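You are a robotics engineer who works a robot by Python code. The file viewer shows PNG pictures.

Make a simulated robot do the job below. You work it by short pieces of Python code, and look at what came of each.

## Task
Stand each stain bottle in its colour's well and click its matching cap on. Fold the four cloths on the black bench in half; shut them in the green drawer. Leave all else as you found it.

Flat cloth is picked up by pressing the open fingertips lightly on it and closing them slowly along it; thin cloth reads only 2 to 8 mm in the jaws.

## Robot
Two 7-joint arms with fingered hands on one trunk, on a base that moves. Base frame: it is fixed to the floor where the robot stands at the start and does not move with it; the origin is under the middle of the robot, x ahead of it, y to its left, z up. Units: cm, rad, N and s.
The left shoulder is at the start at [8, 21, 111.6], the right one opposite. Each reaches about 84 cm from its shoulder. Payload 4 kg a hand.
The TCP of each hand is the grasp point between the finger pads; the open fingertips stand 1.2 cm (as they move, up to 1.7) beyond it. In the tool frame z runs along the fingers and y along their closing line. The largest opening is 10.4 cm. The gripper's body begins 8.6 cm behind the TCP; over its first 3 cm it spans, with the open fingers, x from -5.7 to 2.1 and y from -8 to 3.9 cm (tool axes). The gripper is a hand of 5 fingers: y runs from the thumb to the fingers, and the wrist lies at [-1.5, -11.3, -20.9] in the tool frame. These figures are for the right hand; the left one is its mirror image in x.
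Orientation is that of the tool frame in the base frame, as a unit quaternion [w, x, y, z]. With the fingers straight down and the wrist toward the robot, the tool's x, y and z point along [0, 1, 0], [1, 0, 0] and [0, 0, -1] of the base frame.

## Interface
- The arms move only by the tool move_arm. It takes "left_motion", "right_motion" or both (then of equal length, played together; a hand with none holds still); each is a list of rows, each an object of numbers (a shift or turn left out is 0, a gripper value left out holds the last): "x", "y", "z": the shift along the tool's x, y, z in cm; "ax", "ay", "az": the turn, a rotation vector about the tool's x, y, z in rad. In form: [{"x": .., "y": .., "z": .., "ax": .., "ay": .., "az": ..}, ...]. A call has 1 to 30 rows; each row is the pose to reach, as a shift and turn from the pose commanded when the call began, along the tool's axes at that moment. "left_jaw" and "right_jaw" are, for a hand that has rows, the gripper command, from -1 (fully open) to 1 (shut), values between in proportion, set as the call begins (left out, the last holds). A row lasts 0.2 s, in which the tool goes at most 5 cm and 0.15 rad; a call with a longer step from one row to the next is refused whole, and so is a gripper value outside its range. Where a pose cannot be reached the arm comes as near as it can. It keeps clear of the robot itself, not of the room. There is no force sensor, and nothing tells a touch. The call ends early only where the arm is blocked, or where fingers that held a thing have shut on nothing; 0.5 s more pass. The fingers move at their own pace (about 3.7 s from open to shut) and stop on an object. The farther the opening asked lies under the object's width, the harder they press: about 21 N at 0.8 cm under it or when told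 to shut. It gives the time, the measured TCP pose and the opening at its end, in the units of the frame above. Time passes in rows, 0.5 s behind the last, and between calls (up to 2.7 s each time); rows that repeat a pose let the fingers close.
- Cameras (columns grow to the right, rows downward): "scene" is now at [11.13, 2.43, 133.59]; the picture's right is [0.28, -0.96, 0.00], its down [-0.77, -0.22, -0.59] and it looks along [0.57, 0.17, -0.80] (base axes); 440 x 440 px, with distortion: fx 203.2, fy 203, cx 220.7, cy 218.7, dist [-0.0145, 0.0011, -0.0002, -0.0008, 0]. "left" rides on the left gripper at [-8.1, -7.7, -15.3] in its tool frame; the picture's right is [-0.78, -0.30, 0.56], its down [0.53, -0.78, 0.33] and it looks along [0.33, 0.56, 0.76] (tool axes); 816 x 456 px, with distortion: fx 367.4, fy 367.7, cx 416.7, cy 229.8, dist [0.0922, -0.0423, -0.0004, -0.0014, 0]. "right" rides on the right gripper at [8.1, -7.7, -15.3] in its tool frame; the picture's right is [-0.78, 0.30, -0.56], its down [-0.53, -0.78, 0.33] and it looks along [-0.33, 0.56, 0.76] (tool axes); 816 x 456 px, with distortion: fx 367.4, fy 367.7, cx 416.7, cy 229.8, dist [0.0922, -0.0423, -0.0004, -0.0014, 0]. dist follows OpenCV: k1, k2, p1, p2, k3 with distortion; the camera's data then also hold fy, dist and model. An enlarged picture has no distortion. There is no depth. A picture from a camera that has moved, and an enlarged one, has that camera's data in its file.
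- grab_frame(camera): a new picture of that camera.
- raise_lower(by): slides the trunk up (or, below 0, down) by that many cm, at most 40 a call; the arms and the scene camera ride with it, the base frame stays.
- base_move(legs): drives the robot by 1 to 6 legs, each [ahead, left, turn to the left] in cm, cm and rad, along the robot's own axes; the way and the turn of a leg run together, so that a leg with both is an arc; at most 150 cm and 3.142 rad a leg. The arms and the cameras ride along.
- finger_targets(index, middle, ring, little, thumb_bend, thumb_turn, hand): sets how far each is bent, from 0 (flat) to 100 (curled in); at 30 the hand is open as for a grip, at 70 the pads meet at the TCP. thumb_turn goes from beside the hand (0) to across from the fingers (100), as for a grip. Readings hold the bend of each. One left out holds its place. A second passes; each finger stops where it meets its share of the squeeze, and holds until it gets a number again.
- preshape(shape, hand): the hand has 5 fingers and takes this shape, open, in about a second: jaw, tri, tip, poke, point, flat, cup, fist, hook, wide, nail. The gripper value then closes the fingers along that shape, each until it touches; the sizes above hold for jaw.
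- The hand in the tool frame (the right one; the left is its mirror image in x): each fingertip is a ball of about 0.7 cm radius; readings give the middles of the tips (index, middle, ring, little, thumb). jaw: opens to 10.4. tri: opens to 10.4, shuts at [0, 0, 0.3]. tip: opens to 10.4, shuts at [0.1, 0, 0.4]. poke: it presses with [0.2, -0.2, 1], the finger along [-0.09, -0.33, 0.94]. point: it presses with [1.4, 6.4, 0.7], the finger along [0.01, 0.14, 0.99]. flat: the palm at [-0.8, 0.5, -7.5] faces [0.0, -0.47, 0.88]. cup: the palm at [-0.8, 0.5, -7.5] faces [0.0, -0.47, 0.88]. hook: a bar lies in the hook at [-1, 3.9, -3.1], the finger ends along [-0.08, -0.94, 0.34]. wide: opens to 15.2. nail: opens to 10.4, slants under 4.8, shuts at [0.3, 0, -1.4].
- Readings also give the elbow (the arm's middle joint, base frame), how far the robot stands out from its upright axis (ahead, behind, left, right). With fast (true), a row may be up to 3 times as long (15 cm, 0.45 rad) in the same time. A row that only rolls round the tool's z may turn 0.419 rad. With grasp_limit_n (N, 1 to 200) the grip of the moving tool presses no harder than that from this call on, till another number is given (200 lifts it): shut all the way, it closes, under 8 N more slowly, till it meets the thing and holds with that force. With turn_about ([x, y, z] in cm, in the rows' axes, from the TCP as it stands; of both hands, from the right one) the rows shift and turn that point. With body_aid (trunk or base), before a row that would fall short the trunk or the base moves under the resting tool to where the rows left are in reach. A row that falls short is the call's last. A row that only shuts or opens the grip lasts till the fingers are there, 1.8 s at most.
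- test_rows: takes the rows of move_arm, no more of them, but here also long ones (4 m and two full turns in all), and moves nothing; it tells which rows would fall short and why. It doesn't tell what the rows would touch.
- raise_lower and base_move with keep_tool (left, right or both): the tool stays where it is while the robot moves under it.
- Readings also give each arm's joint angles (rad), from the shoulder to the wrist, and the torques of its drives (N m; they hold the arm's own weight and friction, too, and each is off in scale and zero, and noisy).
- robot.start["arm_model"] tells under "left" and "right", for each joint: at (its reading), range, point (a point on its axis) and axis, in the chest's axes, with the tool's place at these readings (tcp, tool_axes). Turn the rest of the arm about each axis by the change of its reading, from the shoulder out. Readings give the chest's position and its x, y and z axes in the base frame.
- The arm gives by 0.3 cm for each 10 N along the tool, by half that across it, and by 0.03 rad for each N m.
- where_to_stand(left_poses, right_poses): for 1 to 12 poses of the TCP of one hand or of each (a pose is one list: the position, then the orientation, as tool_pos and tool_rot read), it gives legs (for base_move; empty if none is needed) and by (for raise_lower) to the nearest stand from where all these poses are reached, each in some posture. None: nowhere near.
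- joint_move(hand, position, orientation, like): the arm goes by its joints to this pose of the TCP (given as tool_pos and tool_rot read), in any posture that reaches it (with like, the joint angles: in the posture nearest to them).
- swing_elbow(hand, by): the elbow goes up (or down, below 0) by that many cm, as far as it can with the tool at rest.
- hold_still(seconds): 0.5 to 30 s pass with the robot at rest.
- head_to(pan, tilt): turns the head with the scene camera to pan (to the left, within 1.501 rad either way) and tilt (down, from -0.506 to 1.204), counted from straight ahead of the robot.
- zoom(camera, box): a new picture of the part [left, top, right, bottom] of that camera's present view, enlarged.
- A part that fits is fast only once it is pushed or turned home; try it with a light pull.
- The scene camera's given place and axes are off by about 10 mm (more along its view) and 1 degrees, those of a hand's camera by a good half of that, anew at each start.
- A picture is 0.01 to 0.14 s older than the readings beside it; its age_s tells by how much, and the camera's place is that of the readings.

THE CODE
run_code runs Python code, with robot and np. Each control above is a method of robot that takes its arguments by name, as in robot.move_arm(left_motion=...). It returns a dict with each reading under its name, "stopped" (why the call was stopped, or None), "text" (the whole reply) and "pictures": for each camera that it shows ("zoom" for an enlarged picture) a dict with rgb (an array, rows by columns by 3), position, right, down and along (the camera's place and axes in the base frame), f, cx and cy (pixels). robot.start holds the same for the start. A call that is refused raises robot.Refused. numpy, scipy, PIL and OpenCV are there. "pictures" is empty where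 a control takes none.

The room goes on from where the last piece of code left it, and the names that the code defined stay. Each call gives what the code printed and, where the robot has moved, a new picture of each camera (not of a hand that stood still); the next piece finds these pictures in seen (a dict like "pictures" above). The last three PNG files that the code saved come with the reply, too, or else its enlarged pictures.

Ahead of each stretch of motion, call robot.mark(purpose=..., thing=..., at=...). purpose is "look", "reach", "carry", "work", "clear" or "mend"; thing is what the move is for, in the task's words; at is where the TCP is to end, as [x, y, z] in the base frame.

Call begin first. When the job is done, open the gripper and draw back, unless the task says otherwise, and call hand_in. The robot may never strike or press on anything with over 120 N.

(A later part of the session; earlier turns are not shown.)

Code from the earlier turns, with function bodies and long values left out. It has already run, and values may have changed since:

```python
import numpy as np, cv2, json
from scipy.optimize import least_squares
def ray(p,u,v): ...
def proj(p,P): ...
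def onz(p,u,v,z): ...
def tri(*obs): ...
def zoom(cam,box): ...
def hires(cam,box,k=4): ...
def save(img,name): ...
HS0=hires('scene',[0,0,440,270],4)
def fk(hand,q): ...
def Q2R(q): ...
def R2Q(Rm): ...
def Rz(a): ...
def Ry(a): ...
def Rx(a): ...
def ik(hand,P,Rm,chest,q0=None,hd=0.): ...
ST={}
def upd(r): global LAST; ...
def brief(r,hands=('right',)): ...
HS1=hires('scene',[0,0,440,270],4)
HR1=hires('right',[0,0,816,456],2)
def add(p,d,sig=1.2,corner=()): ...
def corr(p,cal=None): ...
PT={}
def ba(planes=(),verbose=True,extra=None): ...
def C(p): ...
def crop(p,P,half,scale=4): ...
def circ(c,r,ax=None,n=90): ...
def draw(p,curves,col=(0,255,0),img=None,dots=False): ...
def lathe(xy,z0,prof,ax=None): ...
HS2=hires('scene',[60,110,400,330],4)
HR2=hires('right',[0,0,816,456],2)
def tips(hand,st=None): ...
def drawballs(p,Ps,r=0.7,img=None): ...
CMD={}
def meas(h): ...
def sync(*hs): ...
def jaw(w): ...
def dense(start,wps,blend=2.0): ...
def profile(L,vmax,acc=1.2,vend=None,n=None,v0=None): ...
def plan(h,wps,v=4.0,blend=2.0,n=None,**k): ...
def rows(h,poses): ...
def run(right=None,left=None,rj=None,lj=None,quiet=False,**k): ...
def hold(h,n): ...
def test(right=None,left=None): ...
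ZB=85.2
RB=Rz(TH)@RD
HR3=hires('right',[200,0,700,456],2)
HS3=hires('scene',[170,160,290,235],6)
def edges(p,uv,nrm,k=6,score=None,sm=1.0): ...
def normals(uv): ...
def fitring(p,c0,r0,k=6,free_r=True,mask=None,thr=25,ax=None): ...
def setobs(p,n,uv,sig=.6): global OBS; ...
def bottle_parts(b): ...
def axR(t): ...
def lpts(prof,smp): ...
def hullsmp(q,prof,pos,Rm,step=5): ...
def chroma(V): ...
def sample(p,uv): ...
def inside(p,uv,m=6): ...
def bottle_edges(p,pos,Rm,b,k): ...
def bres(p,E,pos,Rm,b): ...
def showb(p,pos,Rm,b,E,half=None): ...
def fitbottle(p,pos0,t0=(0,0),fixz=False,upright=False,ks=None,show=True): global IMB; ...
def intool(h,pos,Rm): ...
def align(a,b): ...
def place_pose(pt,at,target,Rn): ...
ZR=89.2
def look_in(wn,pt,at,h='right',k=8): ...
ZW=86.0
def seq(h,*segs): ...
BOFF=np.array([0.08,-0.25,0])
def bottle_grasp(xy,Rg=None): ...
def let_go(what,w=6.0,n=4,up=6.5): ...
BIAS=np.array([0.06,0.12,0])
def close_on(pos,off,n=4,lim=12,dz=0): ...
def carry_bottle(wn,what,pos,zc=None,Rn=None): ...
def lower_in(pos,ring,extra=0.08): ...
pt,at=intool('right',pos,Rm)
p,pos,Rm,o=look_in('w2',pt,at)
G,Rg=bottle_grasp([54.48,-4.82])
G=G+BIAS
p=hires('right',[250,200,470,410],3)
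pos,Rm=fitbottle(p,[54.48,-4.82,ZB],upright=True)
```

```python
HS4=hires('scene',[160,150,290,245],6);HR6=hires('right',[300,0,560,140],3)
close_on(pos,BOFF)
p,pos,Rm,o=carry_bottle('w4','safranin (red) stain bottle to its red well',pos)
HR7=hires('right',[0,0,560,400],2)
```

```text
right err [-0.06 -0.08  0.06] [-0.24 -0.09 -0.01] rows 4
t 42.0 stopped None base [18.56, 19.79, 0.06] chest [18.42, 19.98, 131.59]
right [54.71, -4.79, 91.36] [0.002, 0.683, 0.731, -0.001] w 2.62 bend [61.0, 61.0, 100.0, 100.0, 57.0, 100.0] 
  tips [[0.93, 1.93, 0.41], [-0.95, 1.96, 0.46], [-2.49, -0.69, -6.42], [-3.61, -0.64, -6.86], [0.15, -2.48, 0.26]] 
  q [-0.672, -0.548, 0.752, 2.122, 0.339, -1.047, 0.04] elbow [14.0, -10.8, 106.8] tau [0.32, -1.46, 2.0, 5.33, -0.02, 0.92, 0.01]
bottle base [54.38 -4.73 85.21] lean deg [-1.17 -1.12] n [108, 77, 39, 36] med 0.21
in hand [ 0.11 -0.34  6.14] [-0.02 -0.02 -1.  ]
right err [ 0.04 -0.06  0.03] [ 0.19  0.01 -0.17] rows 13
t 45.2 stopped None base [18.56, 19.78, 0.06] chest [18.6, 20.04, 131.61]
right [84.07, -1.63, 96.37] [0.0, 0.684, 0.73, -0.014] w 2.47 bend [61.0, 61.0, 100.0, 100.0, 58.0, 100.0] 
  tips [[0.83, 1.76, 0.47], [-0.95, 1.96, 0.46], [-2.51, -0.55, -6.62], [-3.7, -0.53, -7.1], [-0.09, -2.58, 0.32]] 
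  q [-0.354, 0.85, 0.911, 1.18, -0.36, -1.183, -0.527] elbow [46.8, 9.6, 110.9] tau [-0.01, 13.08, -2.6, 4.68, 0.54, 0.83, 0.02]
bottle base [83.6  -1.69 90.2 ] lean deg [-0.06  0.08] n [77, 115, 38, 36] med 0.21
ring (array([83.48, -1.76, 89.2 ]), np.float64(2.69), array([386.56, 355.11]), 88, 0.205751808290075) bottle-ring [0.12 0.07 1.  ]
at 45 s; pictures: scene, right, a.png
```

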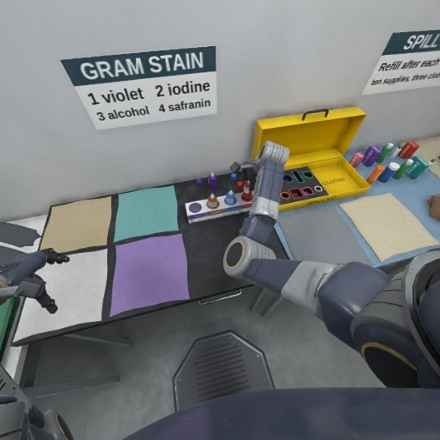

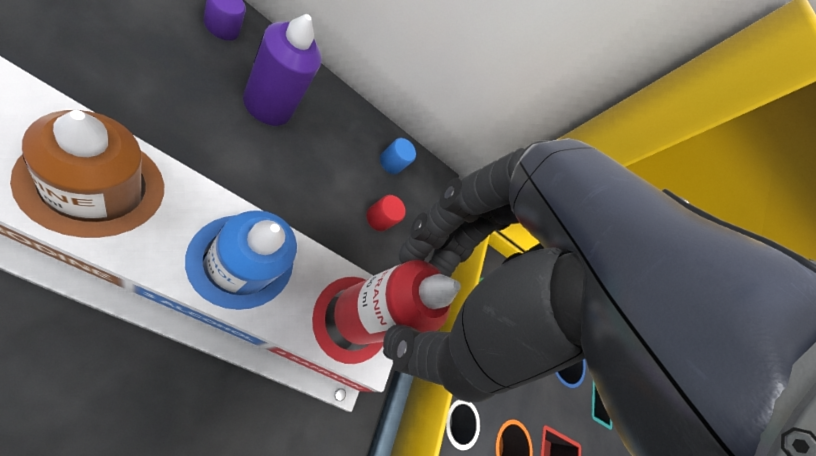

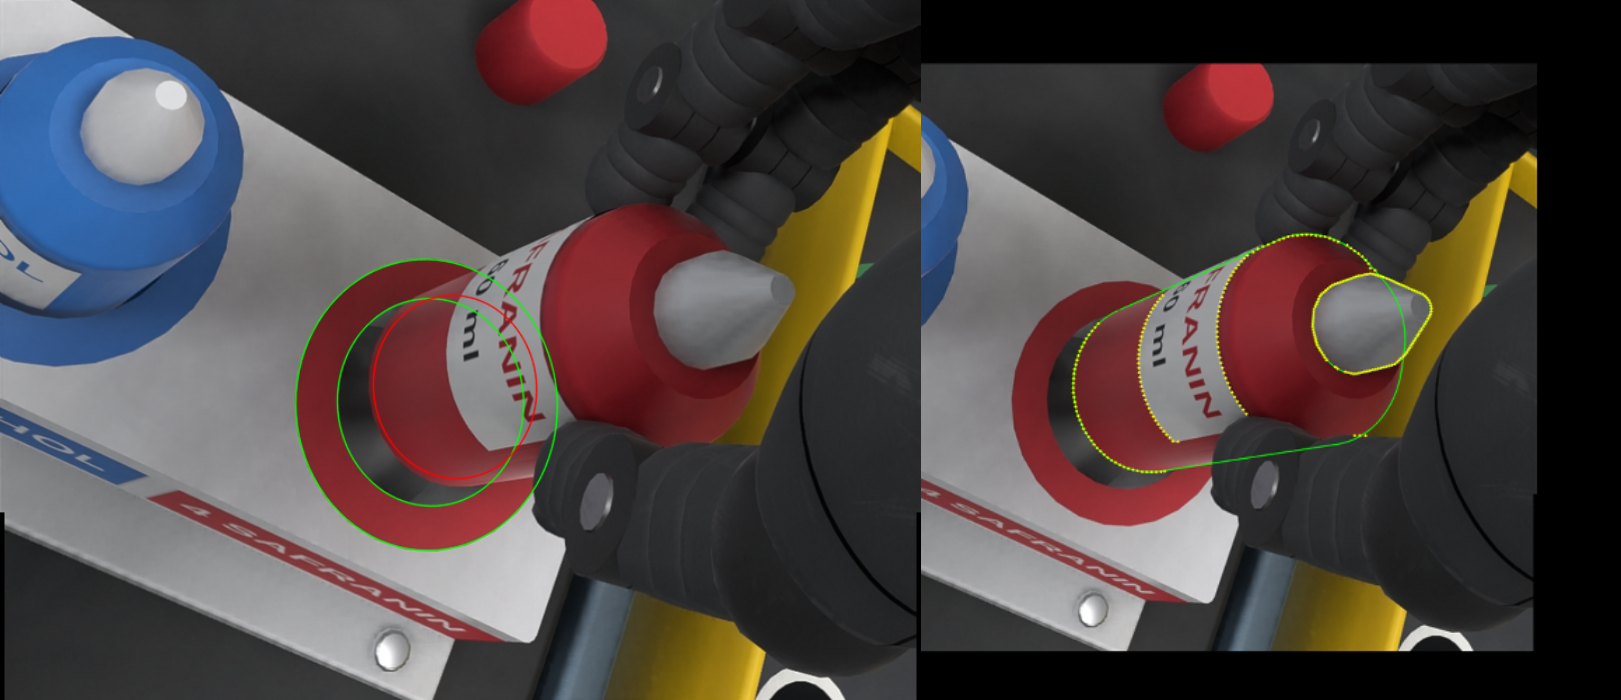

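```python
pt,at=intool('right',pos,Rm)
lower_in(pos,o[0])
p,pos,Rm,o=look_in('w4',pt,at)
CP=dict(r=1.15,h=2.5,c=.08)
def cap_prof(c): return [(c['r'],0),(c['r'],c['h']-c['c']),(c['r']-c['c'],c['h'])]
def cap_edges(p,pos,Rm,c,k):
    q=C(p);pr=cap_prof(c);smp,n=hullsmp(q,pr,pos,Rm,3);uv=proj(q,lpts(pr,smp)@Rm.T+pos)
    e,g,d=edges(p,uv,n,k,score=lambda V:V.max(-1)-V.min(-1))
    ok=(g>8)&(chroma(sample(p,e-3*n))>.33)&(chroma(sample(p,e+3.5*n))<.25)&(np.abs(d)<k-.3)&inside(p,e)
    return smp[ok],e[ok],n[ok]
def cres(p,E,pos,Rm,c):
    smp,e,n=E;return ((np.atleast_2d(proj(C(p),lpts(cap_prof(c),smp)@Rm.T+pos))-e)*n).sum(1)
def showc(p,pos,Rm,c,E,size=500):
    q=C(p);u,v=proj(q,pos+Rm[:,2]*1.2);half=int(p['f']*3/np.linalg.norm(q['position']-pos));s=size/2/half
    M=np.array([[1,0,half-u],[0,1,half-v]])*s;z=dict(p);z.update(rgb=cv2.warpAffine(p['rgb'],M,(size,size),flags=cv2.INTER_CUBIC),f=p['f']*s,cx=(p['cx']+half-u)*s,cy=(p['cy']+half-v)*s)
    img=draw(z,[circ(pos+Rm[:,2]*h,r_,Rm) for r_,h in cap_prof(c)[::2]])
    for w in E[1]:
        w=M@np.r_[w,1];cv2.circle(img,(int(w[0]*16),int(w[1]*16)),20,(255,255,0),-1,cv2.LINE_AA,4)
    return img
VC=[(HR1,'ci'),(HR2,'ci'),(HR6,'ci'),(HS4,'ci'),(HR7,'cr'),(HR7,'cb'),(HS4,'cr'),(HS4,'cb'),(HR3,'cv'),(HR2,'cv'),(HS4,'cv'),(HS3,'cr')]
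xb=np.r_[1.15,2.5,np.concatenate([np.r_[PT[n][:2],ZB] for p_,n in VC])];x00=xb.copy()
for k in(8,5,4,3,3):
    c=dict(r=xb[0],h=xb[1],c=.08);ps=xb[2:].reshape(-1,3);Es=[cap_edges(p_,ps[i],np.eye(3),c,k) for i,(p_,n) in enumerate(VC)]
    def f(x):
        c=dict(r=x[0],h=x[1],c=.08);ps=x[2:].reshape(-1,3)
        return np.concatenate([cres(p_,Es[i],ps[i],np.eye(3),c) for i,(p_,n) in enumerate(VC)]+[((x-x00)[2:].reshape(-1,3)/[.2,.2,.01]).ravel()])
    xb=least_squares(f,xb,loss='soft_l1',f_scale=.7).x
CP=dict(r=xb[0],h=xb[1],c=.08);ps=xb[2:].reshape(-1,3);print(CP);print([n for _,n in VC]);print(ps)
ims=[showc(p_,ps[i],np.eye(3),CP,Es[i],380) for i,(p_,n) in enumerate(VC)]
save(np.vstack([np.hstack(ims[i:i+4]) for i in(0,4,8)]),'b.png')
save(HR7,'c.png')
```

```text
right err [-0.   -0.02  0.11] [ 0.19  0.01 -0.17] rows 6
t 46.7 stopped None base [18.56, 19.79, 0.06] chest [18.59, 20.04, 131.61]
right [83.91, -1.66, 92.17] [0.0, 0.684, 0.73, -0.014] w 2.5 bend [61.0, 61.0, 100.0, 100.0, 58.0, 100.0] 
  tips [[0.83, 1.76, 0.47], [-0.95, 1.96, 0.46], [-2.51, -0.55, -6.62], [-3.7, -0.53, -7.1], [-0.09, -2.58, 0.32]] 
  q [-0.344, 0.791, 0.922, 1.108, -0.319, -1.077, -0.527] elbow [45.8, 9.0, 109.7] tau [0.72, 12.47, -2.49, 4.21, 0.31, 0.62, -0.03]
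bottle base [83.46 -1.72 86.  ] lean deg [-0.14  0.13] n [50, 84, 31, 32] med 0.21
ring (array([83.48, -1.75, 89.2 ]), np.float64(2.69), array([488.25, 318.64]), 67, 0.21964936608069408) bottle-ring [-0.02  0.03 -3.2 ]
{'r': np.float64(1.1846384489103765), 'h': np.float64(2.513508735613086), 'c': 0.08}
['ci', 'ci', 'ci', 'ci', 'cr', 'cb', 'cr', 'cb', 'cv', 'cv', 'cv', 'cr']
[[68.57  4.13 85.2 ]
 [68.56  4.15 85.2 ]
 [68.45  4.09 85.2 ]
 [68.59  4.13 85.2 ]
 [93.42 -1.05 85.2 ]
 [99.3   0.52 85.2 ]
 [93.45 -0.95 85.2 ]
 [99.32  0.64 85.2 ]
 [98.64 17.11 85.2 ]
 [98.75 17.12 85.2 ]
 [98.76 17.11 85.2 ]
 [93.45 -0.96 85.2 ]]
at 47 s; pictures: scene, right, a.png, b.png, c.png
```

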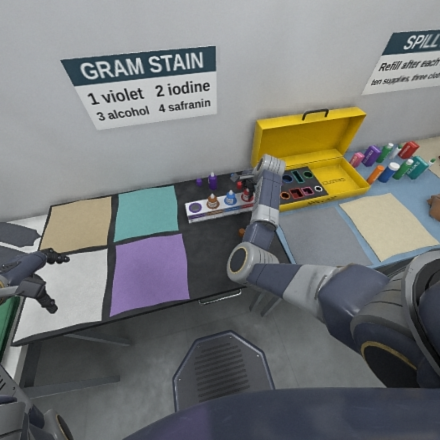

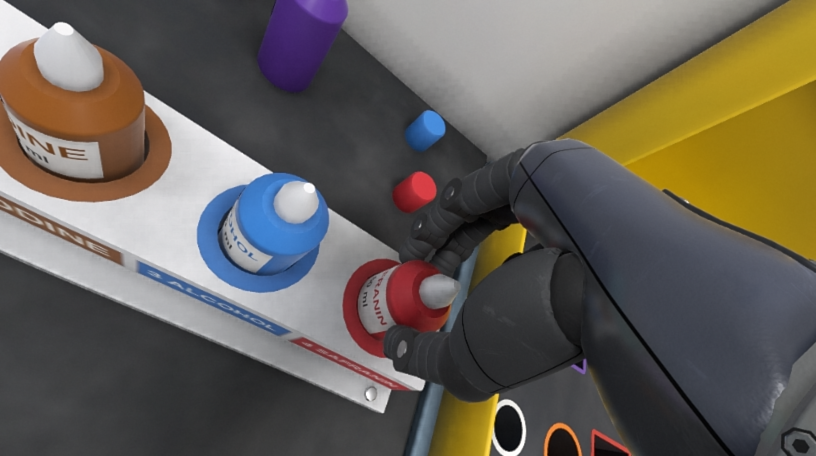

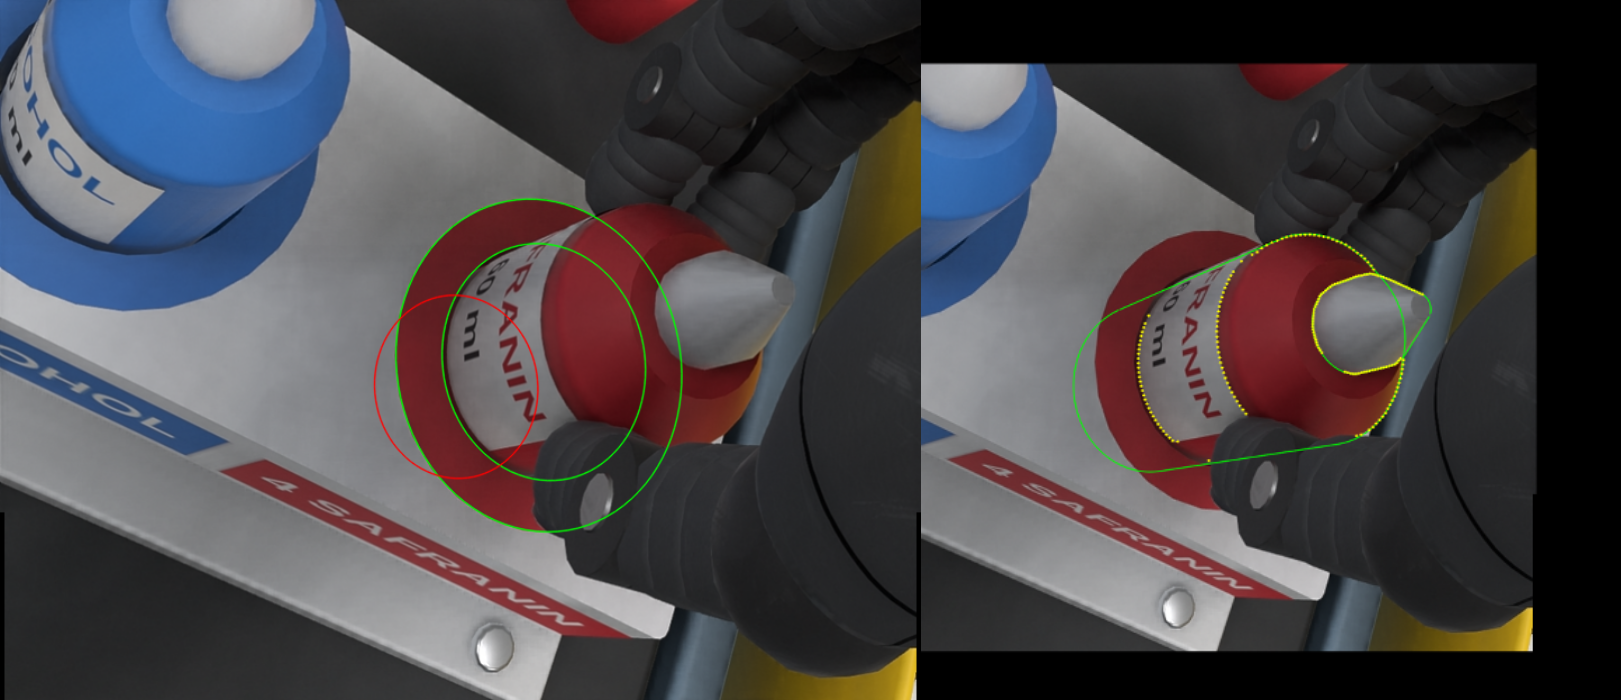

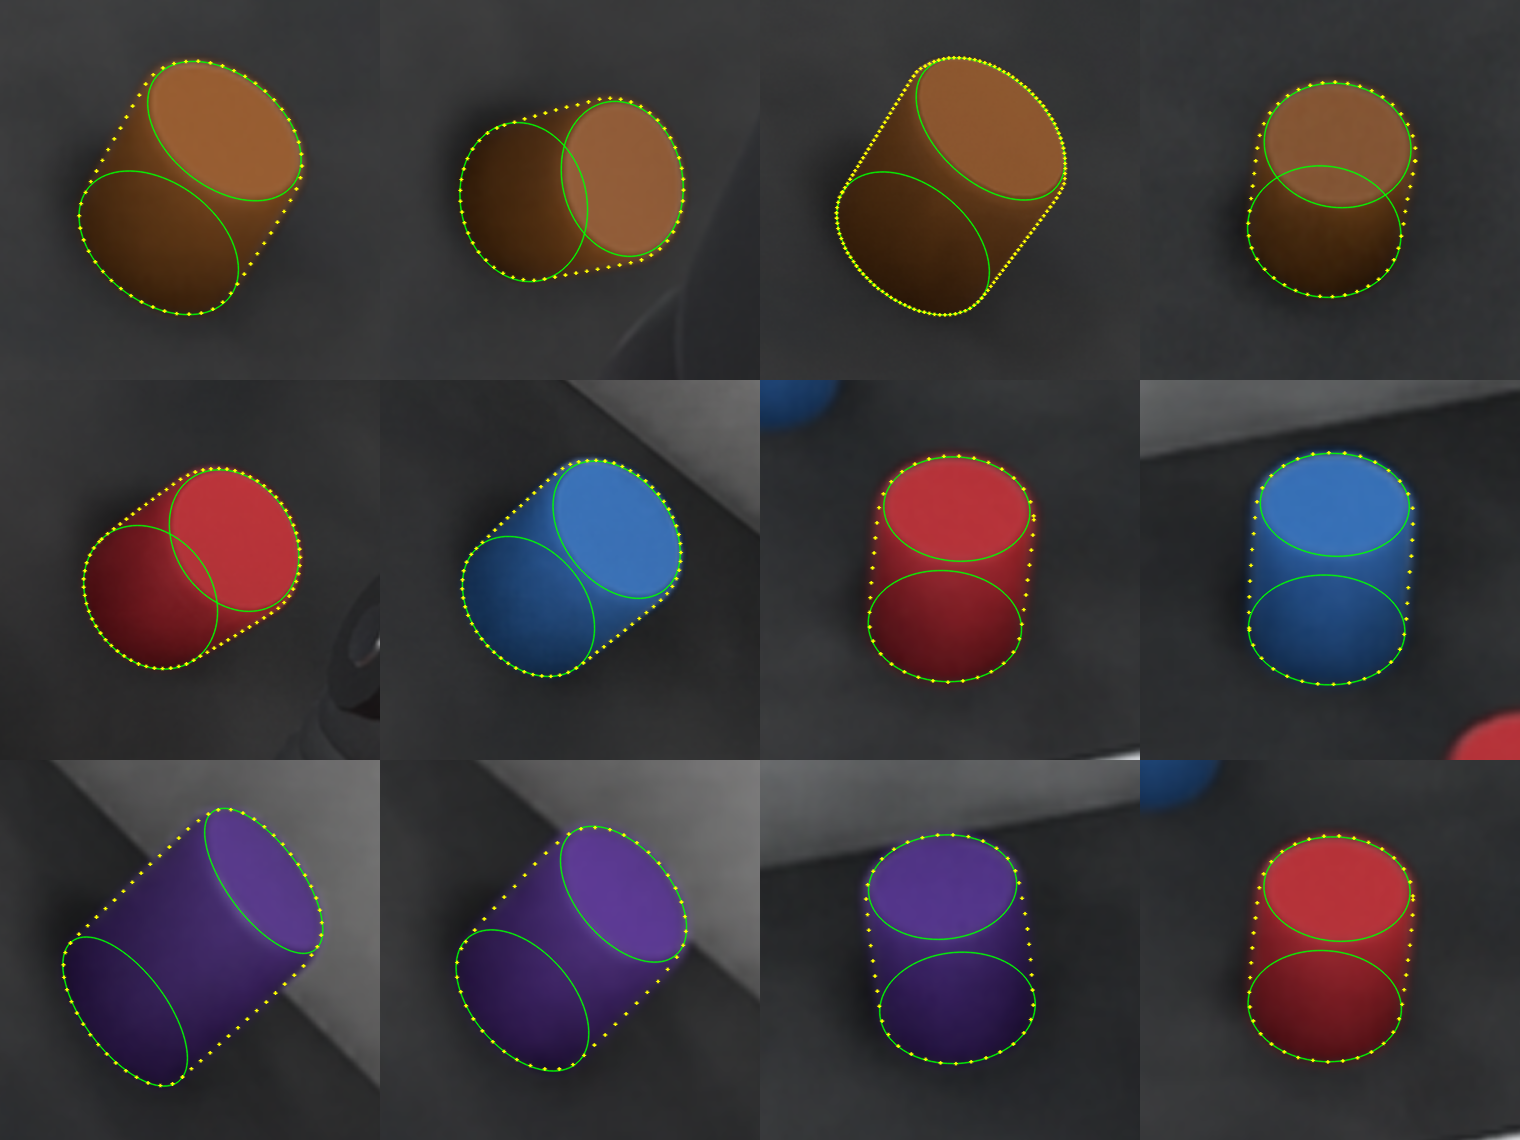

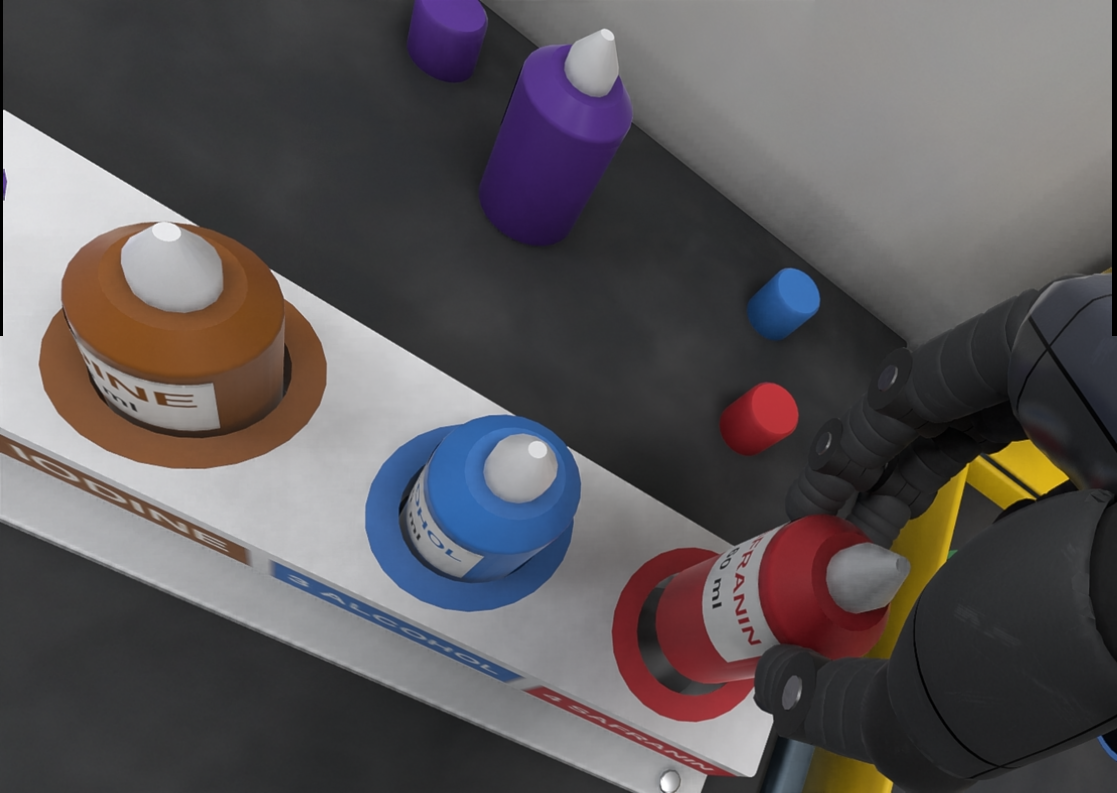

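```python
def toolpt(p,u,v,x,h='right'):
    # camera pose -> tool frame via told mount
    B=np.array([p['right'],p['down'],p['along']]).T
    Bt=np.array([[-0.78,0.30,-0.56],[-0.53,-0.78,0.33],[-0.33,0.56,0.76]]).T
    U,_,Vt=np.linalg.svd(Bt);Bt=U@Vt
    Rt=B@Bt.T;P=np.array(p['position'])-Rt@np.array([8.1,-7.7,-15.3])
    o,d=ray(C(p),u,v);o=Rt.T@(o-P);d=Rt.T@d
    return o+d*(x-o[0])/d[0]
for nm,p_,pp,dd,tt in(('w10.4',HR2,(920,350),(874,371),(867,397)),('w6.1',HR3,(790/1.5,512/1.5),(699/1.5,590/1.5),(676/1.5,668/1.5)),('w2.5',HR7,(888,377),(826,443),(812,497))):
    print(nm,'PIP',toolpt(p_,*pp,1.8),'DIP',toolpt(p_,*dd,1.6),'tip',toolpt(p_,*tt,.8))
for p_,pts in((HR7,[(490,3),(680,165),(905,345)]),(HS3,[(0,144),(300,92),(452,64)])):
    for u,v in pts:print(onz(C(p_),u,v,ZB))
HS5=hires('scene',[230,95,330,230],6);save(cv2.resize(HS5['rgb'],None,fx=1.5,fy=1.5,interpolation=cv2.INTER_CUBIC),'a.png')
print('lid top corner',tri((C(HS0),1312,243),(C(HS1),1232,473),(C(HS2),785,47)))
print('lid rim corner',tri((C(HS0),1322,269),(C(HS1),1235,505),(C(HS2),809,84)))
print('lid hinge',tri((C(HS0),1232,512),(C(HS1),1173,667),(C(HS2),781,252)))
print('box front top',tri((C(HS0),1224,642),(C(HS1),1170,790),(C(HS2),848,391)))
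```

```text
w10.4 PIP [ 1.8   3.85 -4.08] DIP [ 1.6   4.69 -1.77] tip [ 0.8   5.2  -0.24]
w6.1 PIP [ 1.8   4.43 -3.63] DIP [ 1.6   4.36 -0.97] tip [0.8  3.84 0.57]
w2.5 PIP [ 1.8   3.44 -3.23] DIP [ 1.6   2.7  -0.77] tip [0.8  2.03 0.66]
[102.77  17.5   85.2 ]
[102.96   7.73  85.2 ]
[103.92  -6.53  85.2 ]
[101.5   30.75  85.2 ]
[103.06   6.55  85.2 ]
[104.09  -6.42  85.2 ]
lid top corner (array([103.98,  -8.47, 110.9 ]), array([0.08, 0.08, 0.06]))
lid rim corner (array([ 97.44,  -9.05, 110.82]), array([0.06, 0.06, 0.05]))
lid hinge (array([96.99, -8.97, 90.26]), array([0.07, 0.13, 0.11]))
box front top (array([ 76.53, -10.08,  89.32]), array([0.68, 0.32, 0.37]))
at 47 s; pictures: a.png
```

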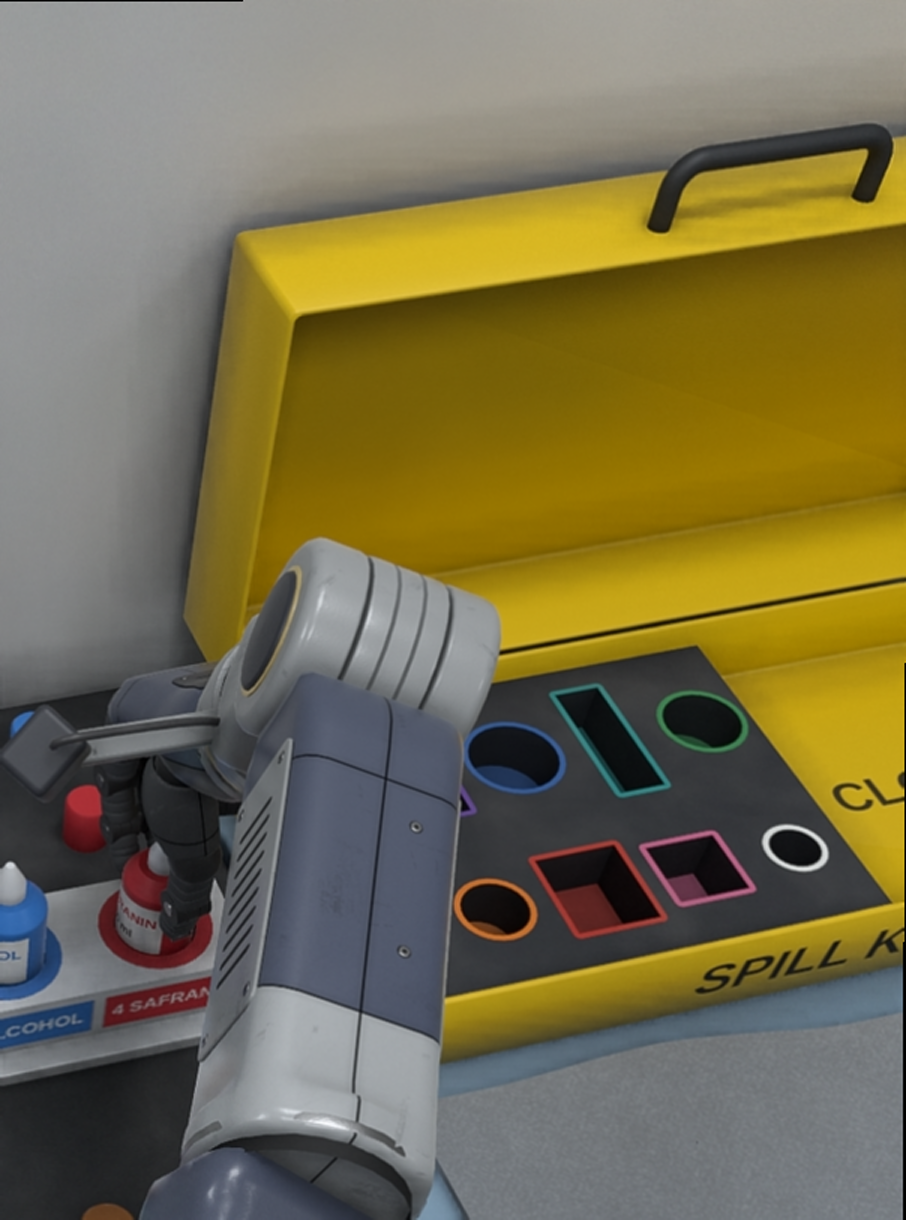

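```python
let_go('safranin (red) stain bottle',w=5.6,up=7)
G,Rg=bottle_grasp([95.53,11.08]);G=G+BIAS
robot.mark(purpose='reach',thing='violet stain bottle',at=G.tolist())
r=upd(robot.base_move(legs=[[10.8,9.5,0.004]]));brief(r);sync()
HR8=hires('right',[150,0,560,400],2);HS6=hires('scene',[150,160,300,260],6)
save(HR8,'a.png');save(HS6,'b.png')
pos,Rm=fitbottle(HR8,[95.53,11.08,ZB],upright=True)
```

```text
right err [-0.03 -0.01  0.05] [ 0.19  0.01 -0.17] rows 8
t 51.8 stopped None base [28.94, 30.36, 0.062] chest [28.94, 30.24, 131.59]
right [94.24, 8.61, 99.1] [0.001, 0.683, 0.73, -0.015] w 5.66 bend [48.0, 49.0, 95.0, 97.0, 48.0, 100.0] 
  tips [[0.88, 3.62, 0.46], [-0.86, 3.56, 0.33], [-2.49, -0.59, -5.5], [-3.58, -0.91, -6.25], [0.12, -3.55, 0.35]] 
  q [-0.358, 0.885, 0.899, 1.23, -0.382, -1.257, -0.529] elbow [57.7, 20.2, 111.6] tau [0.03, 12.98, -2.91, 4.3, 0.51, 0.67, -0.01]
bottle base [95.53 11.03 85.21] lean deg [-0.01 -0.  ] n [74, 56, 7, 12] med 0.16
at 52 s; pictures: scene, right, left, a.png, b.png
```

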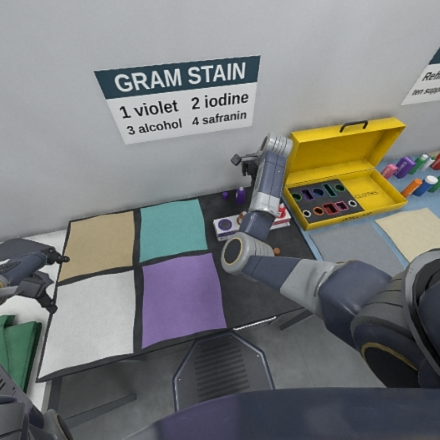

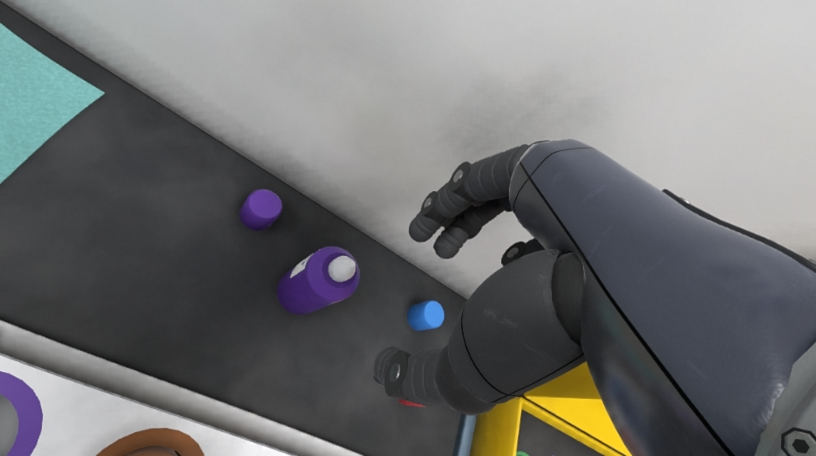

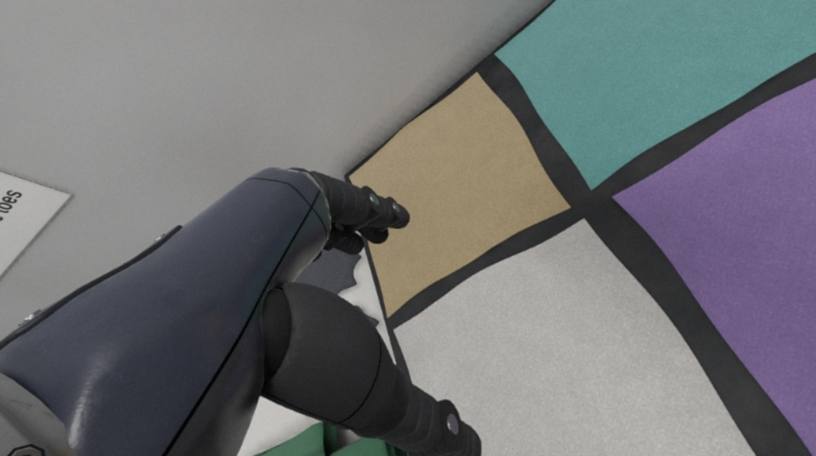

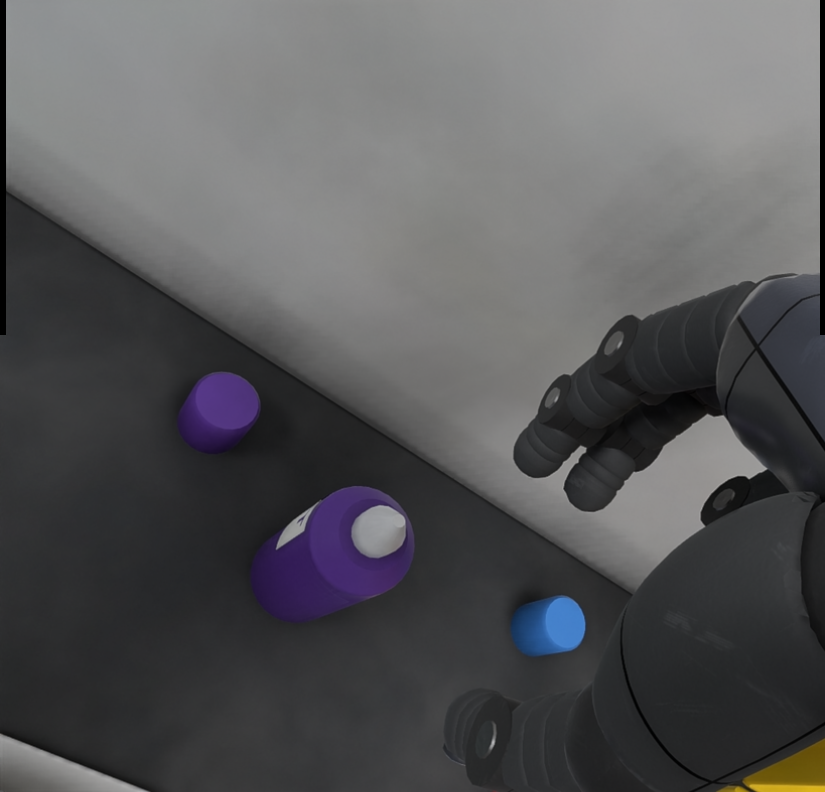

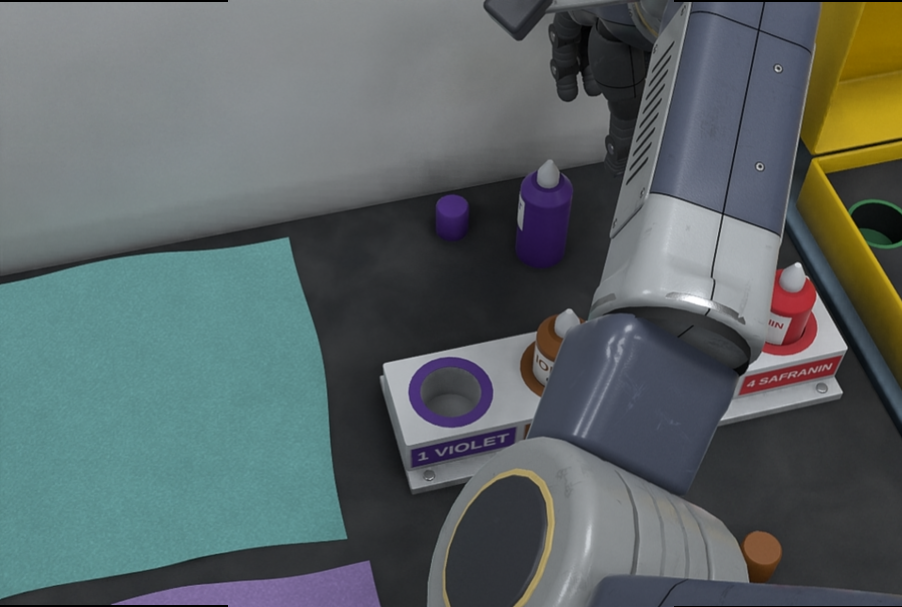

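```python
for u,v in((8,192),(300,383),(630,595)):print(onz(C(HR8),u,v,ZB))
G,Rg=bottle_grasp(pos);G=G+np.array([0.02,.05,0])
run(plan('right',[(np.r_[G[:2],97],Rg),(G,Rg)],v=2.2,blend=2),quiet=True)
p=hires('right',[250,200,470,410],3);pos,Rm=fitbottle(p,pos,upright=True);print(intool('right',pos,Rm))
close_on(pos,BOFF)
p,pos,Rm,o=carry_bottle('w1','violet stain bottle to its violet well',pos,zc=98.5)
```

```text
[101.84  27.43  85.2 ]
[102.57  15.22  85.2 ]
[103.92  -4.11  85.2 ]
right err [ 0.   -0.02  0.  ] [-0.08  0.08 -0.09] rows 6
bottle base [95.54 11.06 85.21] lean deg [-0.04  0.01] n [142, 120, 13, 15] med 0.27
(array([ 0.09, -0.25,  6.09]), array([-0., -0., -1.]))
right err [ 0.01 -0.01  0.01] [-0.08  0.08 -0.09] rows 4
t 56.0 stopped None base [28.93, 30.35, 0.062] chest [28.89, 30.2, 131.59]
right [95.81, 11.01, 91.31] [0.0, 0.683, 0.73, -0.001] w 2.88 bend [59.0, 60.0, 100.0, 100.0, 58.0, 100.0] 
  tips [[0.9, 2.11, 0.42], [-0.87, 2.1, 0.31], [-2.51, -0.59, -6.37], [-3.62, -0.63, -6.92], [-0.05, -2.31, 0.26]] 
  q [-0.349, 0.81, 0.904, 1.025, -0.33, -1.004, -0.471] elbow [56.4, 19.4, 110.0] tau [0.45, 13.57, -2.45, 4.55, 0.32, 0.78, 0.02]
bottle base [95.52 11.02 85.23] lean deg [0.4  0.48] n [119, 120, 13, 15] med 0.22
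in hand [ 0.04 -0.28  6.08] [ 0.01  0.01 -1.  ]
right err [-0.02 -0.06  0.04] [ 0.01  0.25 -0.01] rows 10
t 58.3 stopped None base [28.93, 30.35, 0.062] chest [28.84, 30.2, 131.59]
right [82.19, 20.42, 96.32] [-0.002, 0.683, 0.731, 0.003] w 2.86 bend [59.0, 60.0, 100.0, 100.0, 58.0, 100.0] 
  tips [[0.9, 2.11, 0.42], [-0.99, 2.0, 0.34], [-2.4, -0.39, -6.49], [-3.7, -0.57, -6.92], [-0.05, -2.31, 0.26]] 
  q [-0.935, 0.497, 0.995, 1.691, -0.328, -1.304, -0.168] elbow [43.69, 21.7, 104.7] tau [0.45, 8.34, -1.99, 4.95, 0.3, 0.95, 0.03]
bottle base [81.89 20.25 90.24] lean deg [0.16 2.16] n [71, 110, 6, 5] med 0.21
ring (array([81.89, 20.44, 89.18]), np.float64(2.69), array([392.46, 349.69]), 82, 0.17649292336504885) bottle-ring [ 0.01 -0.19  1.06]
at 58 s; pictures: scene, right, a.png
```

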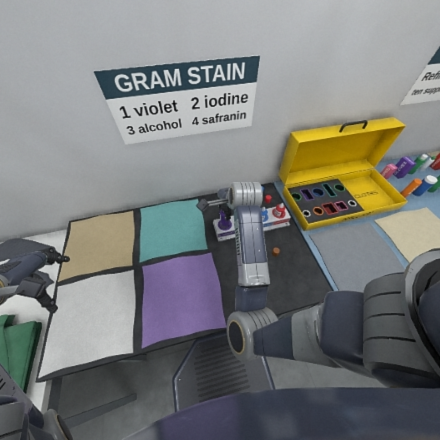

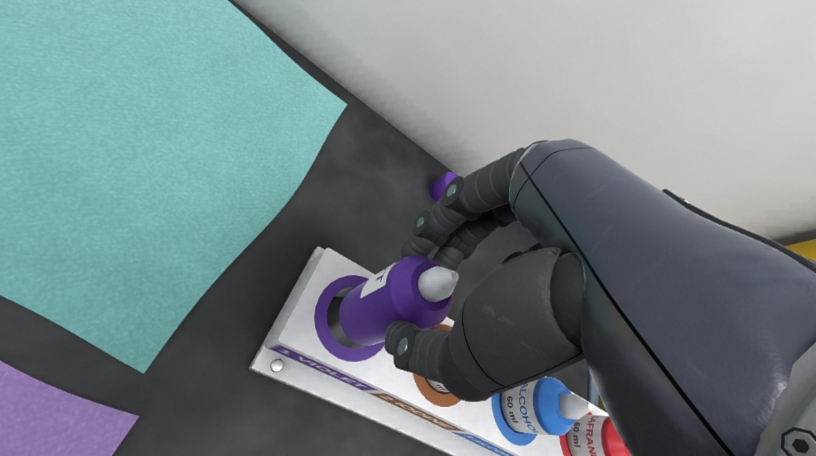

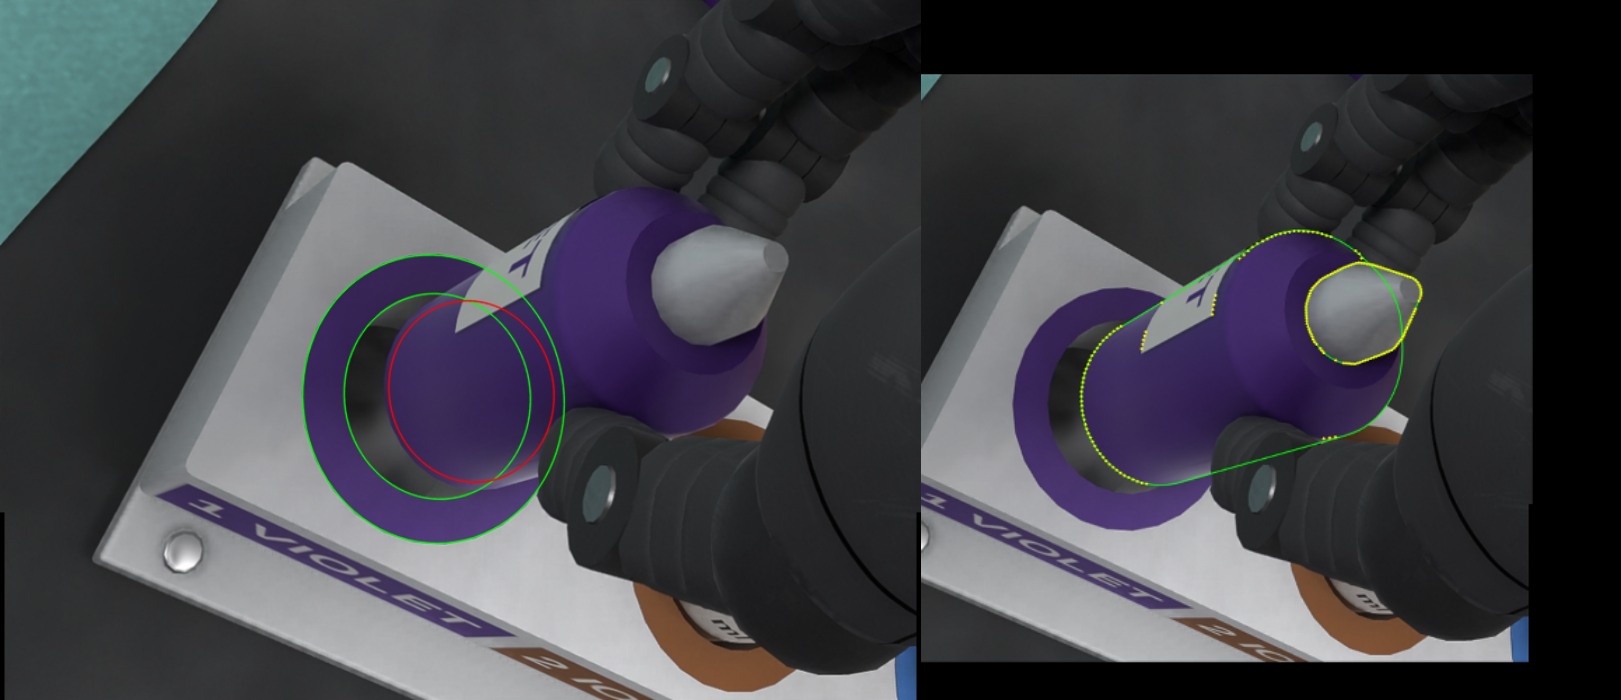

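```python
def corrected(pos,Rm,target):
    """commanded pose that moves the held thing (measured pos,Rm) upright to target"""
    P,Rt=meas('right');p0,R0=CMD['right'];A=align(Rm[:,2],np.array([0,0,1.]))
    Pn=np.array(target)+A@(P-pos);return p0+(Pn-P),A@R0
pt,at=intool('right',pos,Rm)
T=corrected(pos,Rm,np.r_[o[0][:2],ZR+.45]);assert np.linalg.norm((T[0]-CMD['right'][0])[:2])<.4
run(seq('right',([T],dict(v=.7,v0=.5,vend=.5)),([T[0]+[0,0,ZW-.08-ZR-.45]],dict(v=.9,v0=.4,vend=.3))))
p,pos,Rm,o=look_in('w1',pt,at)
```

```text
right err [-0.02  0.03  0.07] [ 0.21  0.09 -0.08] rows 7
t 60.2 stopped None base [28.93, 30.35, 0.062] chest [28.8, 30.23, 131.59]
right [82.17, 20.47, 92.04] [-0.014, 0.683, 0.73, 0.02] w 2.86 bend [59.0, 60.0, 100.0, 100.0, 58.0, 100.0] 
  tips [[0.9, 2.11, 0.42], [-0.88, 2.13, 0.28], [-2.4, -0.39, -6.49], [-3.7, -0.57, -6.92], [-0.05, -2.31, 0.26]] 
  q [-0.956, 0.405, 1.033, 1.618, -0.225, -1.173, -0.131] elbow [42.1, 19.8, 103.6] tau [-0.14, 6.35, -1.57, 4.74, 0.15, 0.63, 0.03]
bottle base [81.88 20.52 86.  ] lean deg [0.06 0.01] n [28, 101, 13, 6] med 0.18
ring (array([81.88, 20.43, 89.18]), np.float64(2.69), array([498.43, 318.07]), 64, 0.22099445727019518) bottle-ring [-0.    0.1  -3.17]
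at 60 s; pictures: scene, right, a.png
```

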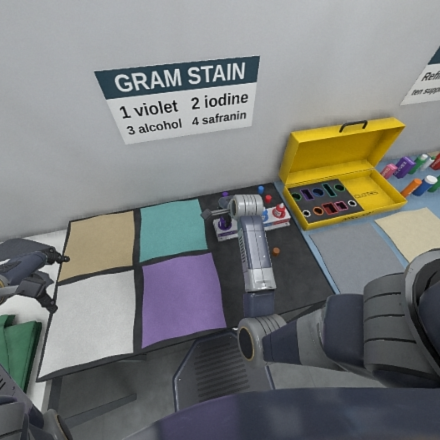

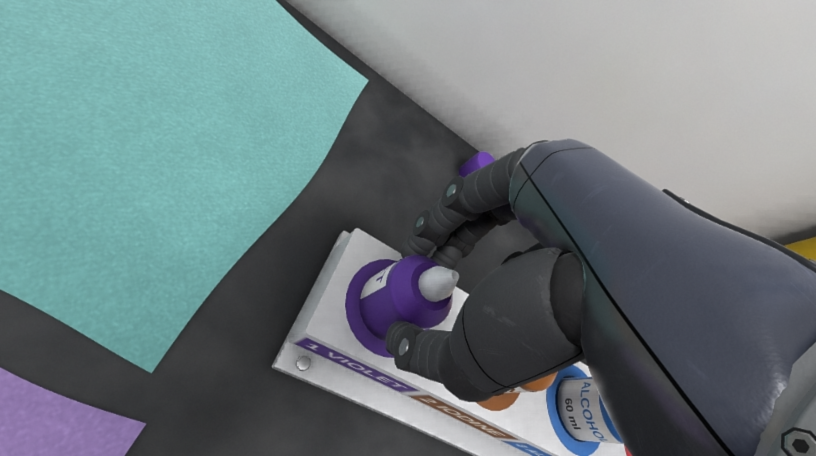

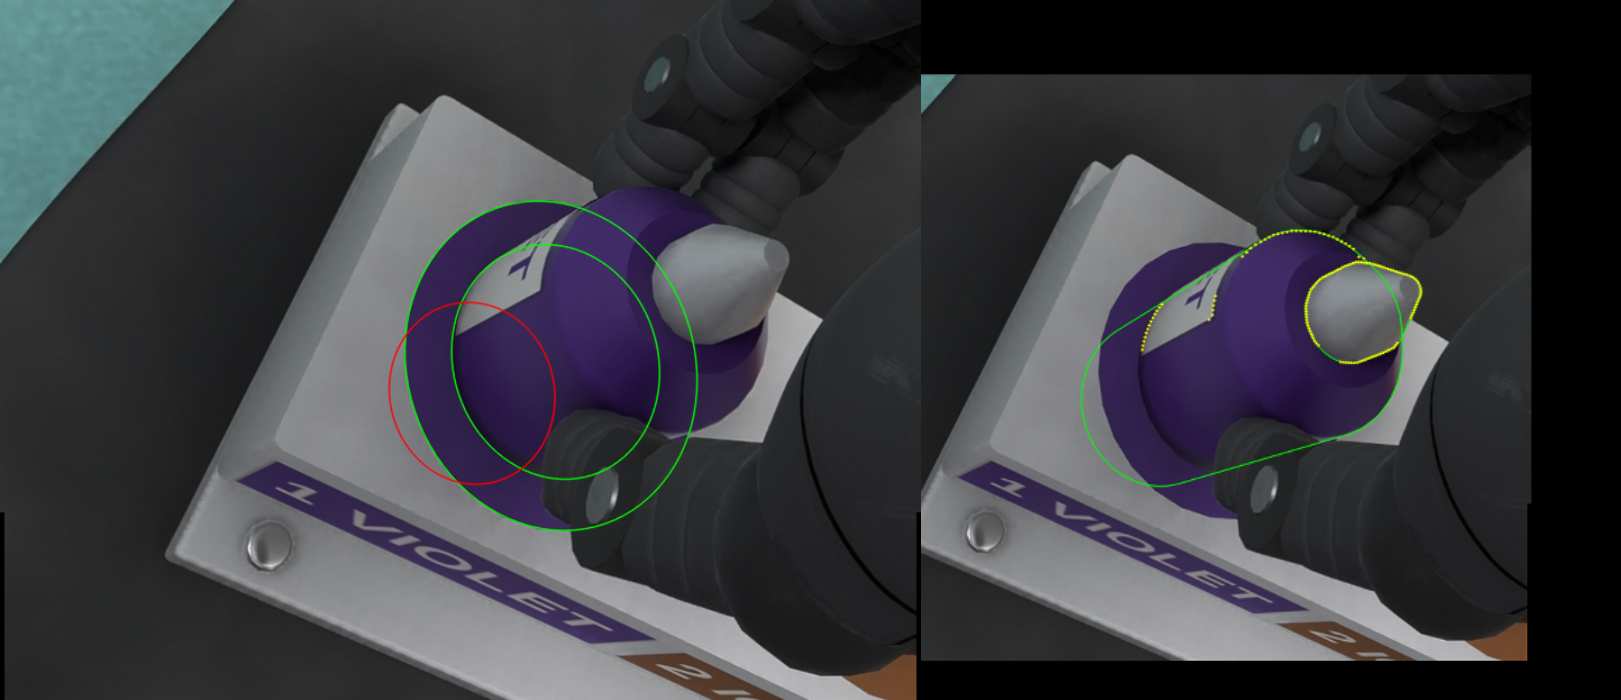

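```python
def fitcap(p,pos0,t0=(0,0),fixz=False,upright=False,ks=None):
    sc=p['f']/735
    ks=ks or [int(max(3,k*sc)) for k in(14,10,6,4,3,3)]
    x=np.r_[pos0,t0];x0=x.copy();sg=np.array([1,1,.002 if fixz else .3,*([.0005]*2 if upright else [.2]*2)])
    for k in ks:
        E=cap_edges(p,x[:3],axR(x[3:]),CP,k)
        s=least_squares(lambda y:np.r_[cres(p,E,y[:3],axR(y[3:]),CP),(y-x0)/sg],x,loss='soft_l1',f_scale=max(.7,k/6));x=s.x
    print('cap base',x[:3],'lean deg',np.degrees(x[3:]),'n',len(E[1]),'med',round(float(np.median(np.abs(s.fun))),2))
    global IMC
    IMC=showc(p,x[:3],axR(x[3:]),CP,E,700)
    return x[:3],axR(x[3:])
CAPC=np.array([0.06,-0.22,0.37])  # middle of the pinch in the tool frame
def cap_grasp(xy,Rg): return np.r_[xy[:2],ZB+1.45]-Rg@CAPC,Rg
let_go('violet stain bottle',w=5.2,up=6.5)
G,Rg=cap_grasp([68.55,4.11],RB);G=G+BIAS*.7
robot.mark(purpose='reach',thing='brown (iodine) cap',at=G.tolist())
run(plan('right',[(np.r_[G[:2],99],Rg),(G,Rg)],v=4,blend=5,v0=1.5),rj=jaw(4.4))
p=hires('right',[330,220,470,400],4);pos,Rm=fitcap(p,[68.55,4.11,ZB],upright=True);print(intool('right',pos,Rm));save(IMC,'a.png')
```

```text
right err [-0.1  -0.06 -0.01] [0.13 0.16 0.09] rows 8
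right err [-0.08 -0.03 -0.04] [ 0.33 -0.15 -0.09] rows 11
t 67.1 stopped None base [28.93, 30.35, 0.062] chest [28.73, 30.13, 131.6]
right [68.74, 4.12, 86.98] [-0.001, 0.683, 0.73, 0.003] w 4.42 bend [53.0, 53.0, 95.0, 96.0, 52.0, 100.0] 
  tips [[0.91, 2.96, 0.37], [-0.94, 2.91, 0.42], [-2.43, -0.68, -5.53], [-3.7, -0.75, -6.08], [-0.01, -2.95, 0.33]] 
  q [-0.754, -0.424, 0.866, 1.899, 0.367, -0.962, -0.068] elbow [27.5, 0.8, 104.79] tau [0.11, -0.53, 2.11, 5.58, 0.01, 0.8, 0.07]
cap base [68.49  4.14 85.18] lean deg [-0.04  0.  ] n 250 med 0.58
(array([ 0.02, -0.26,  1.8 ]), array([ 0.01,  0.  , -1.  ]))
at 67 s; pictures: scene, right, a.png
```

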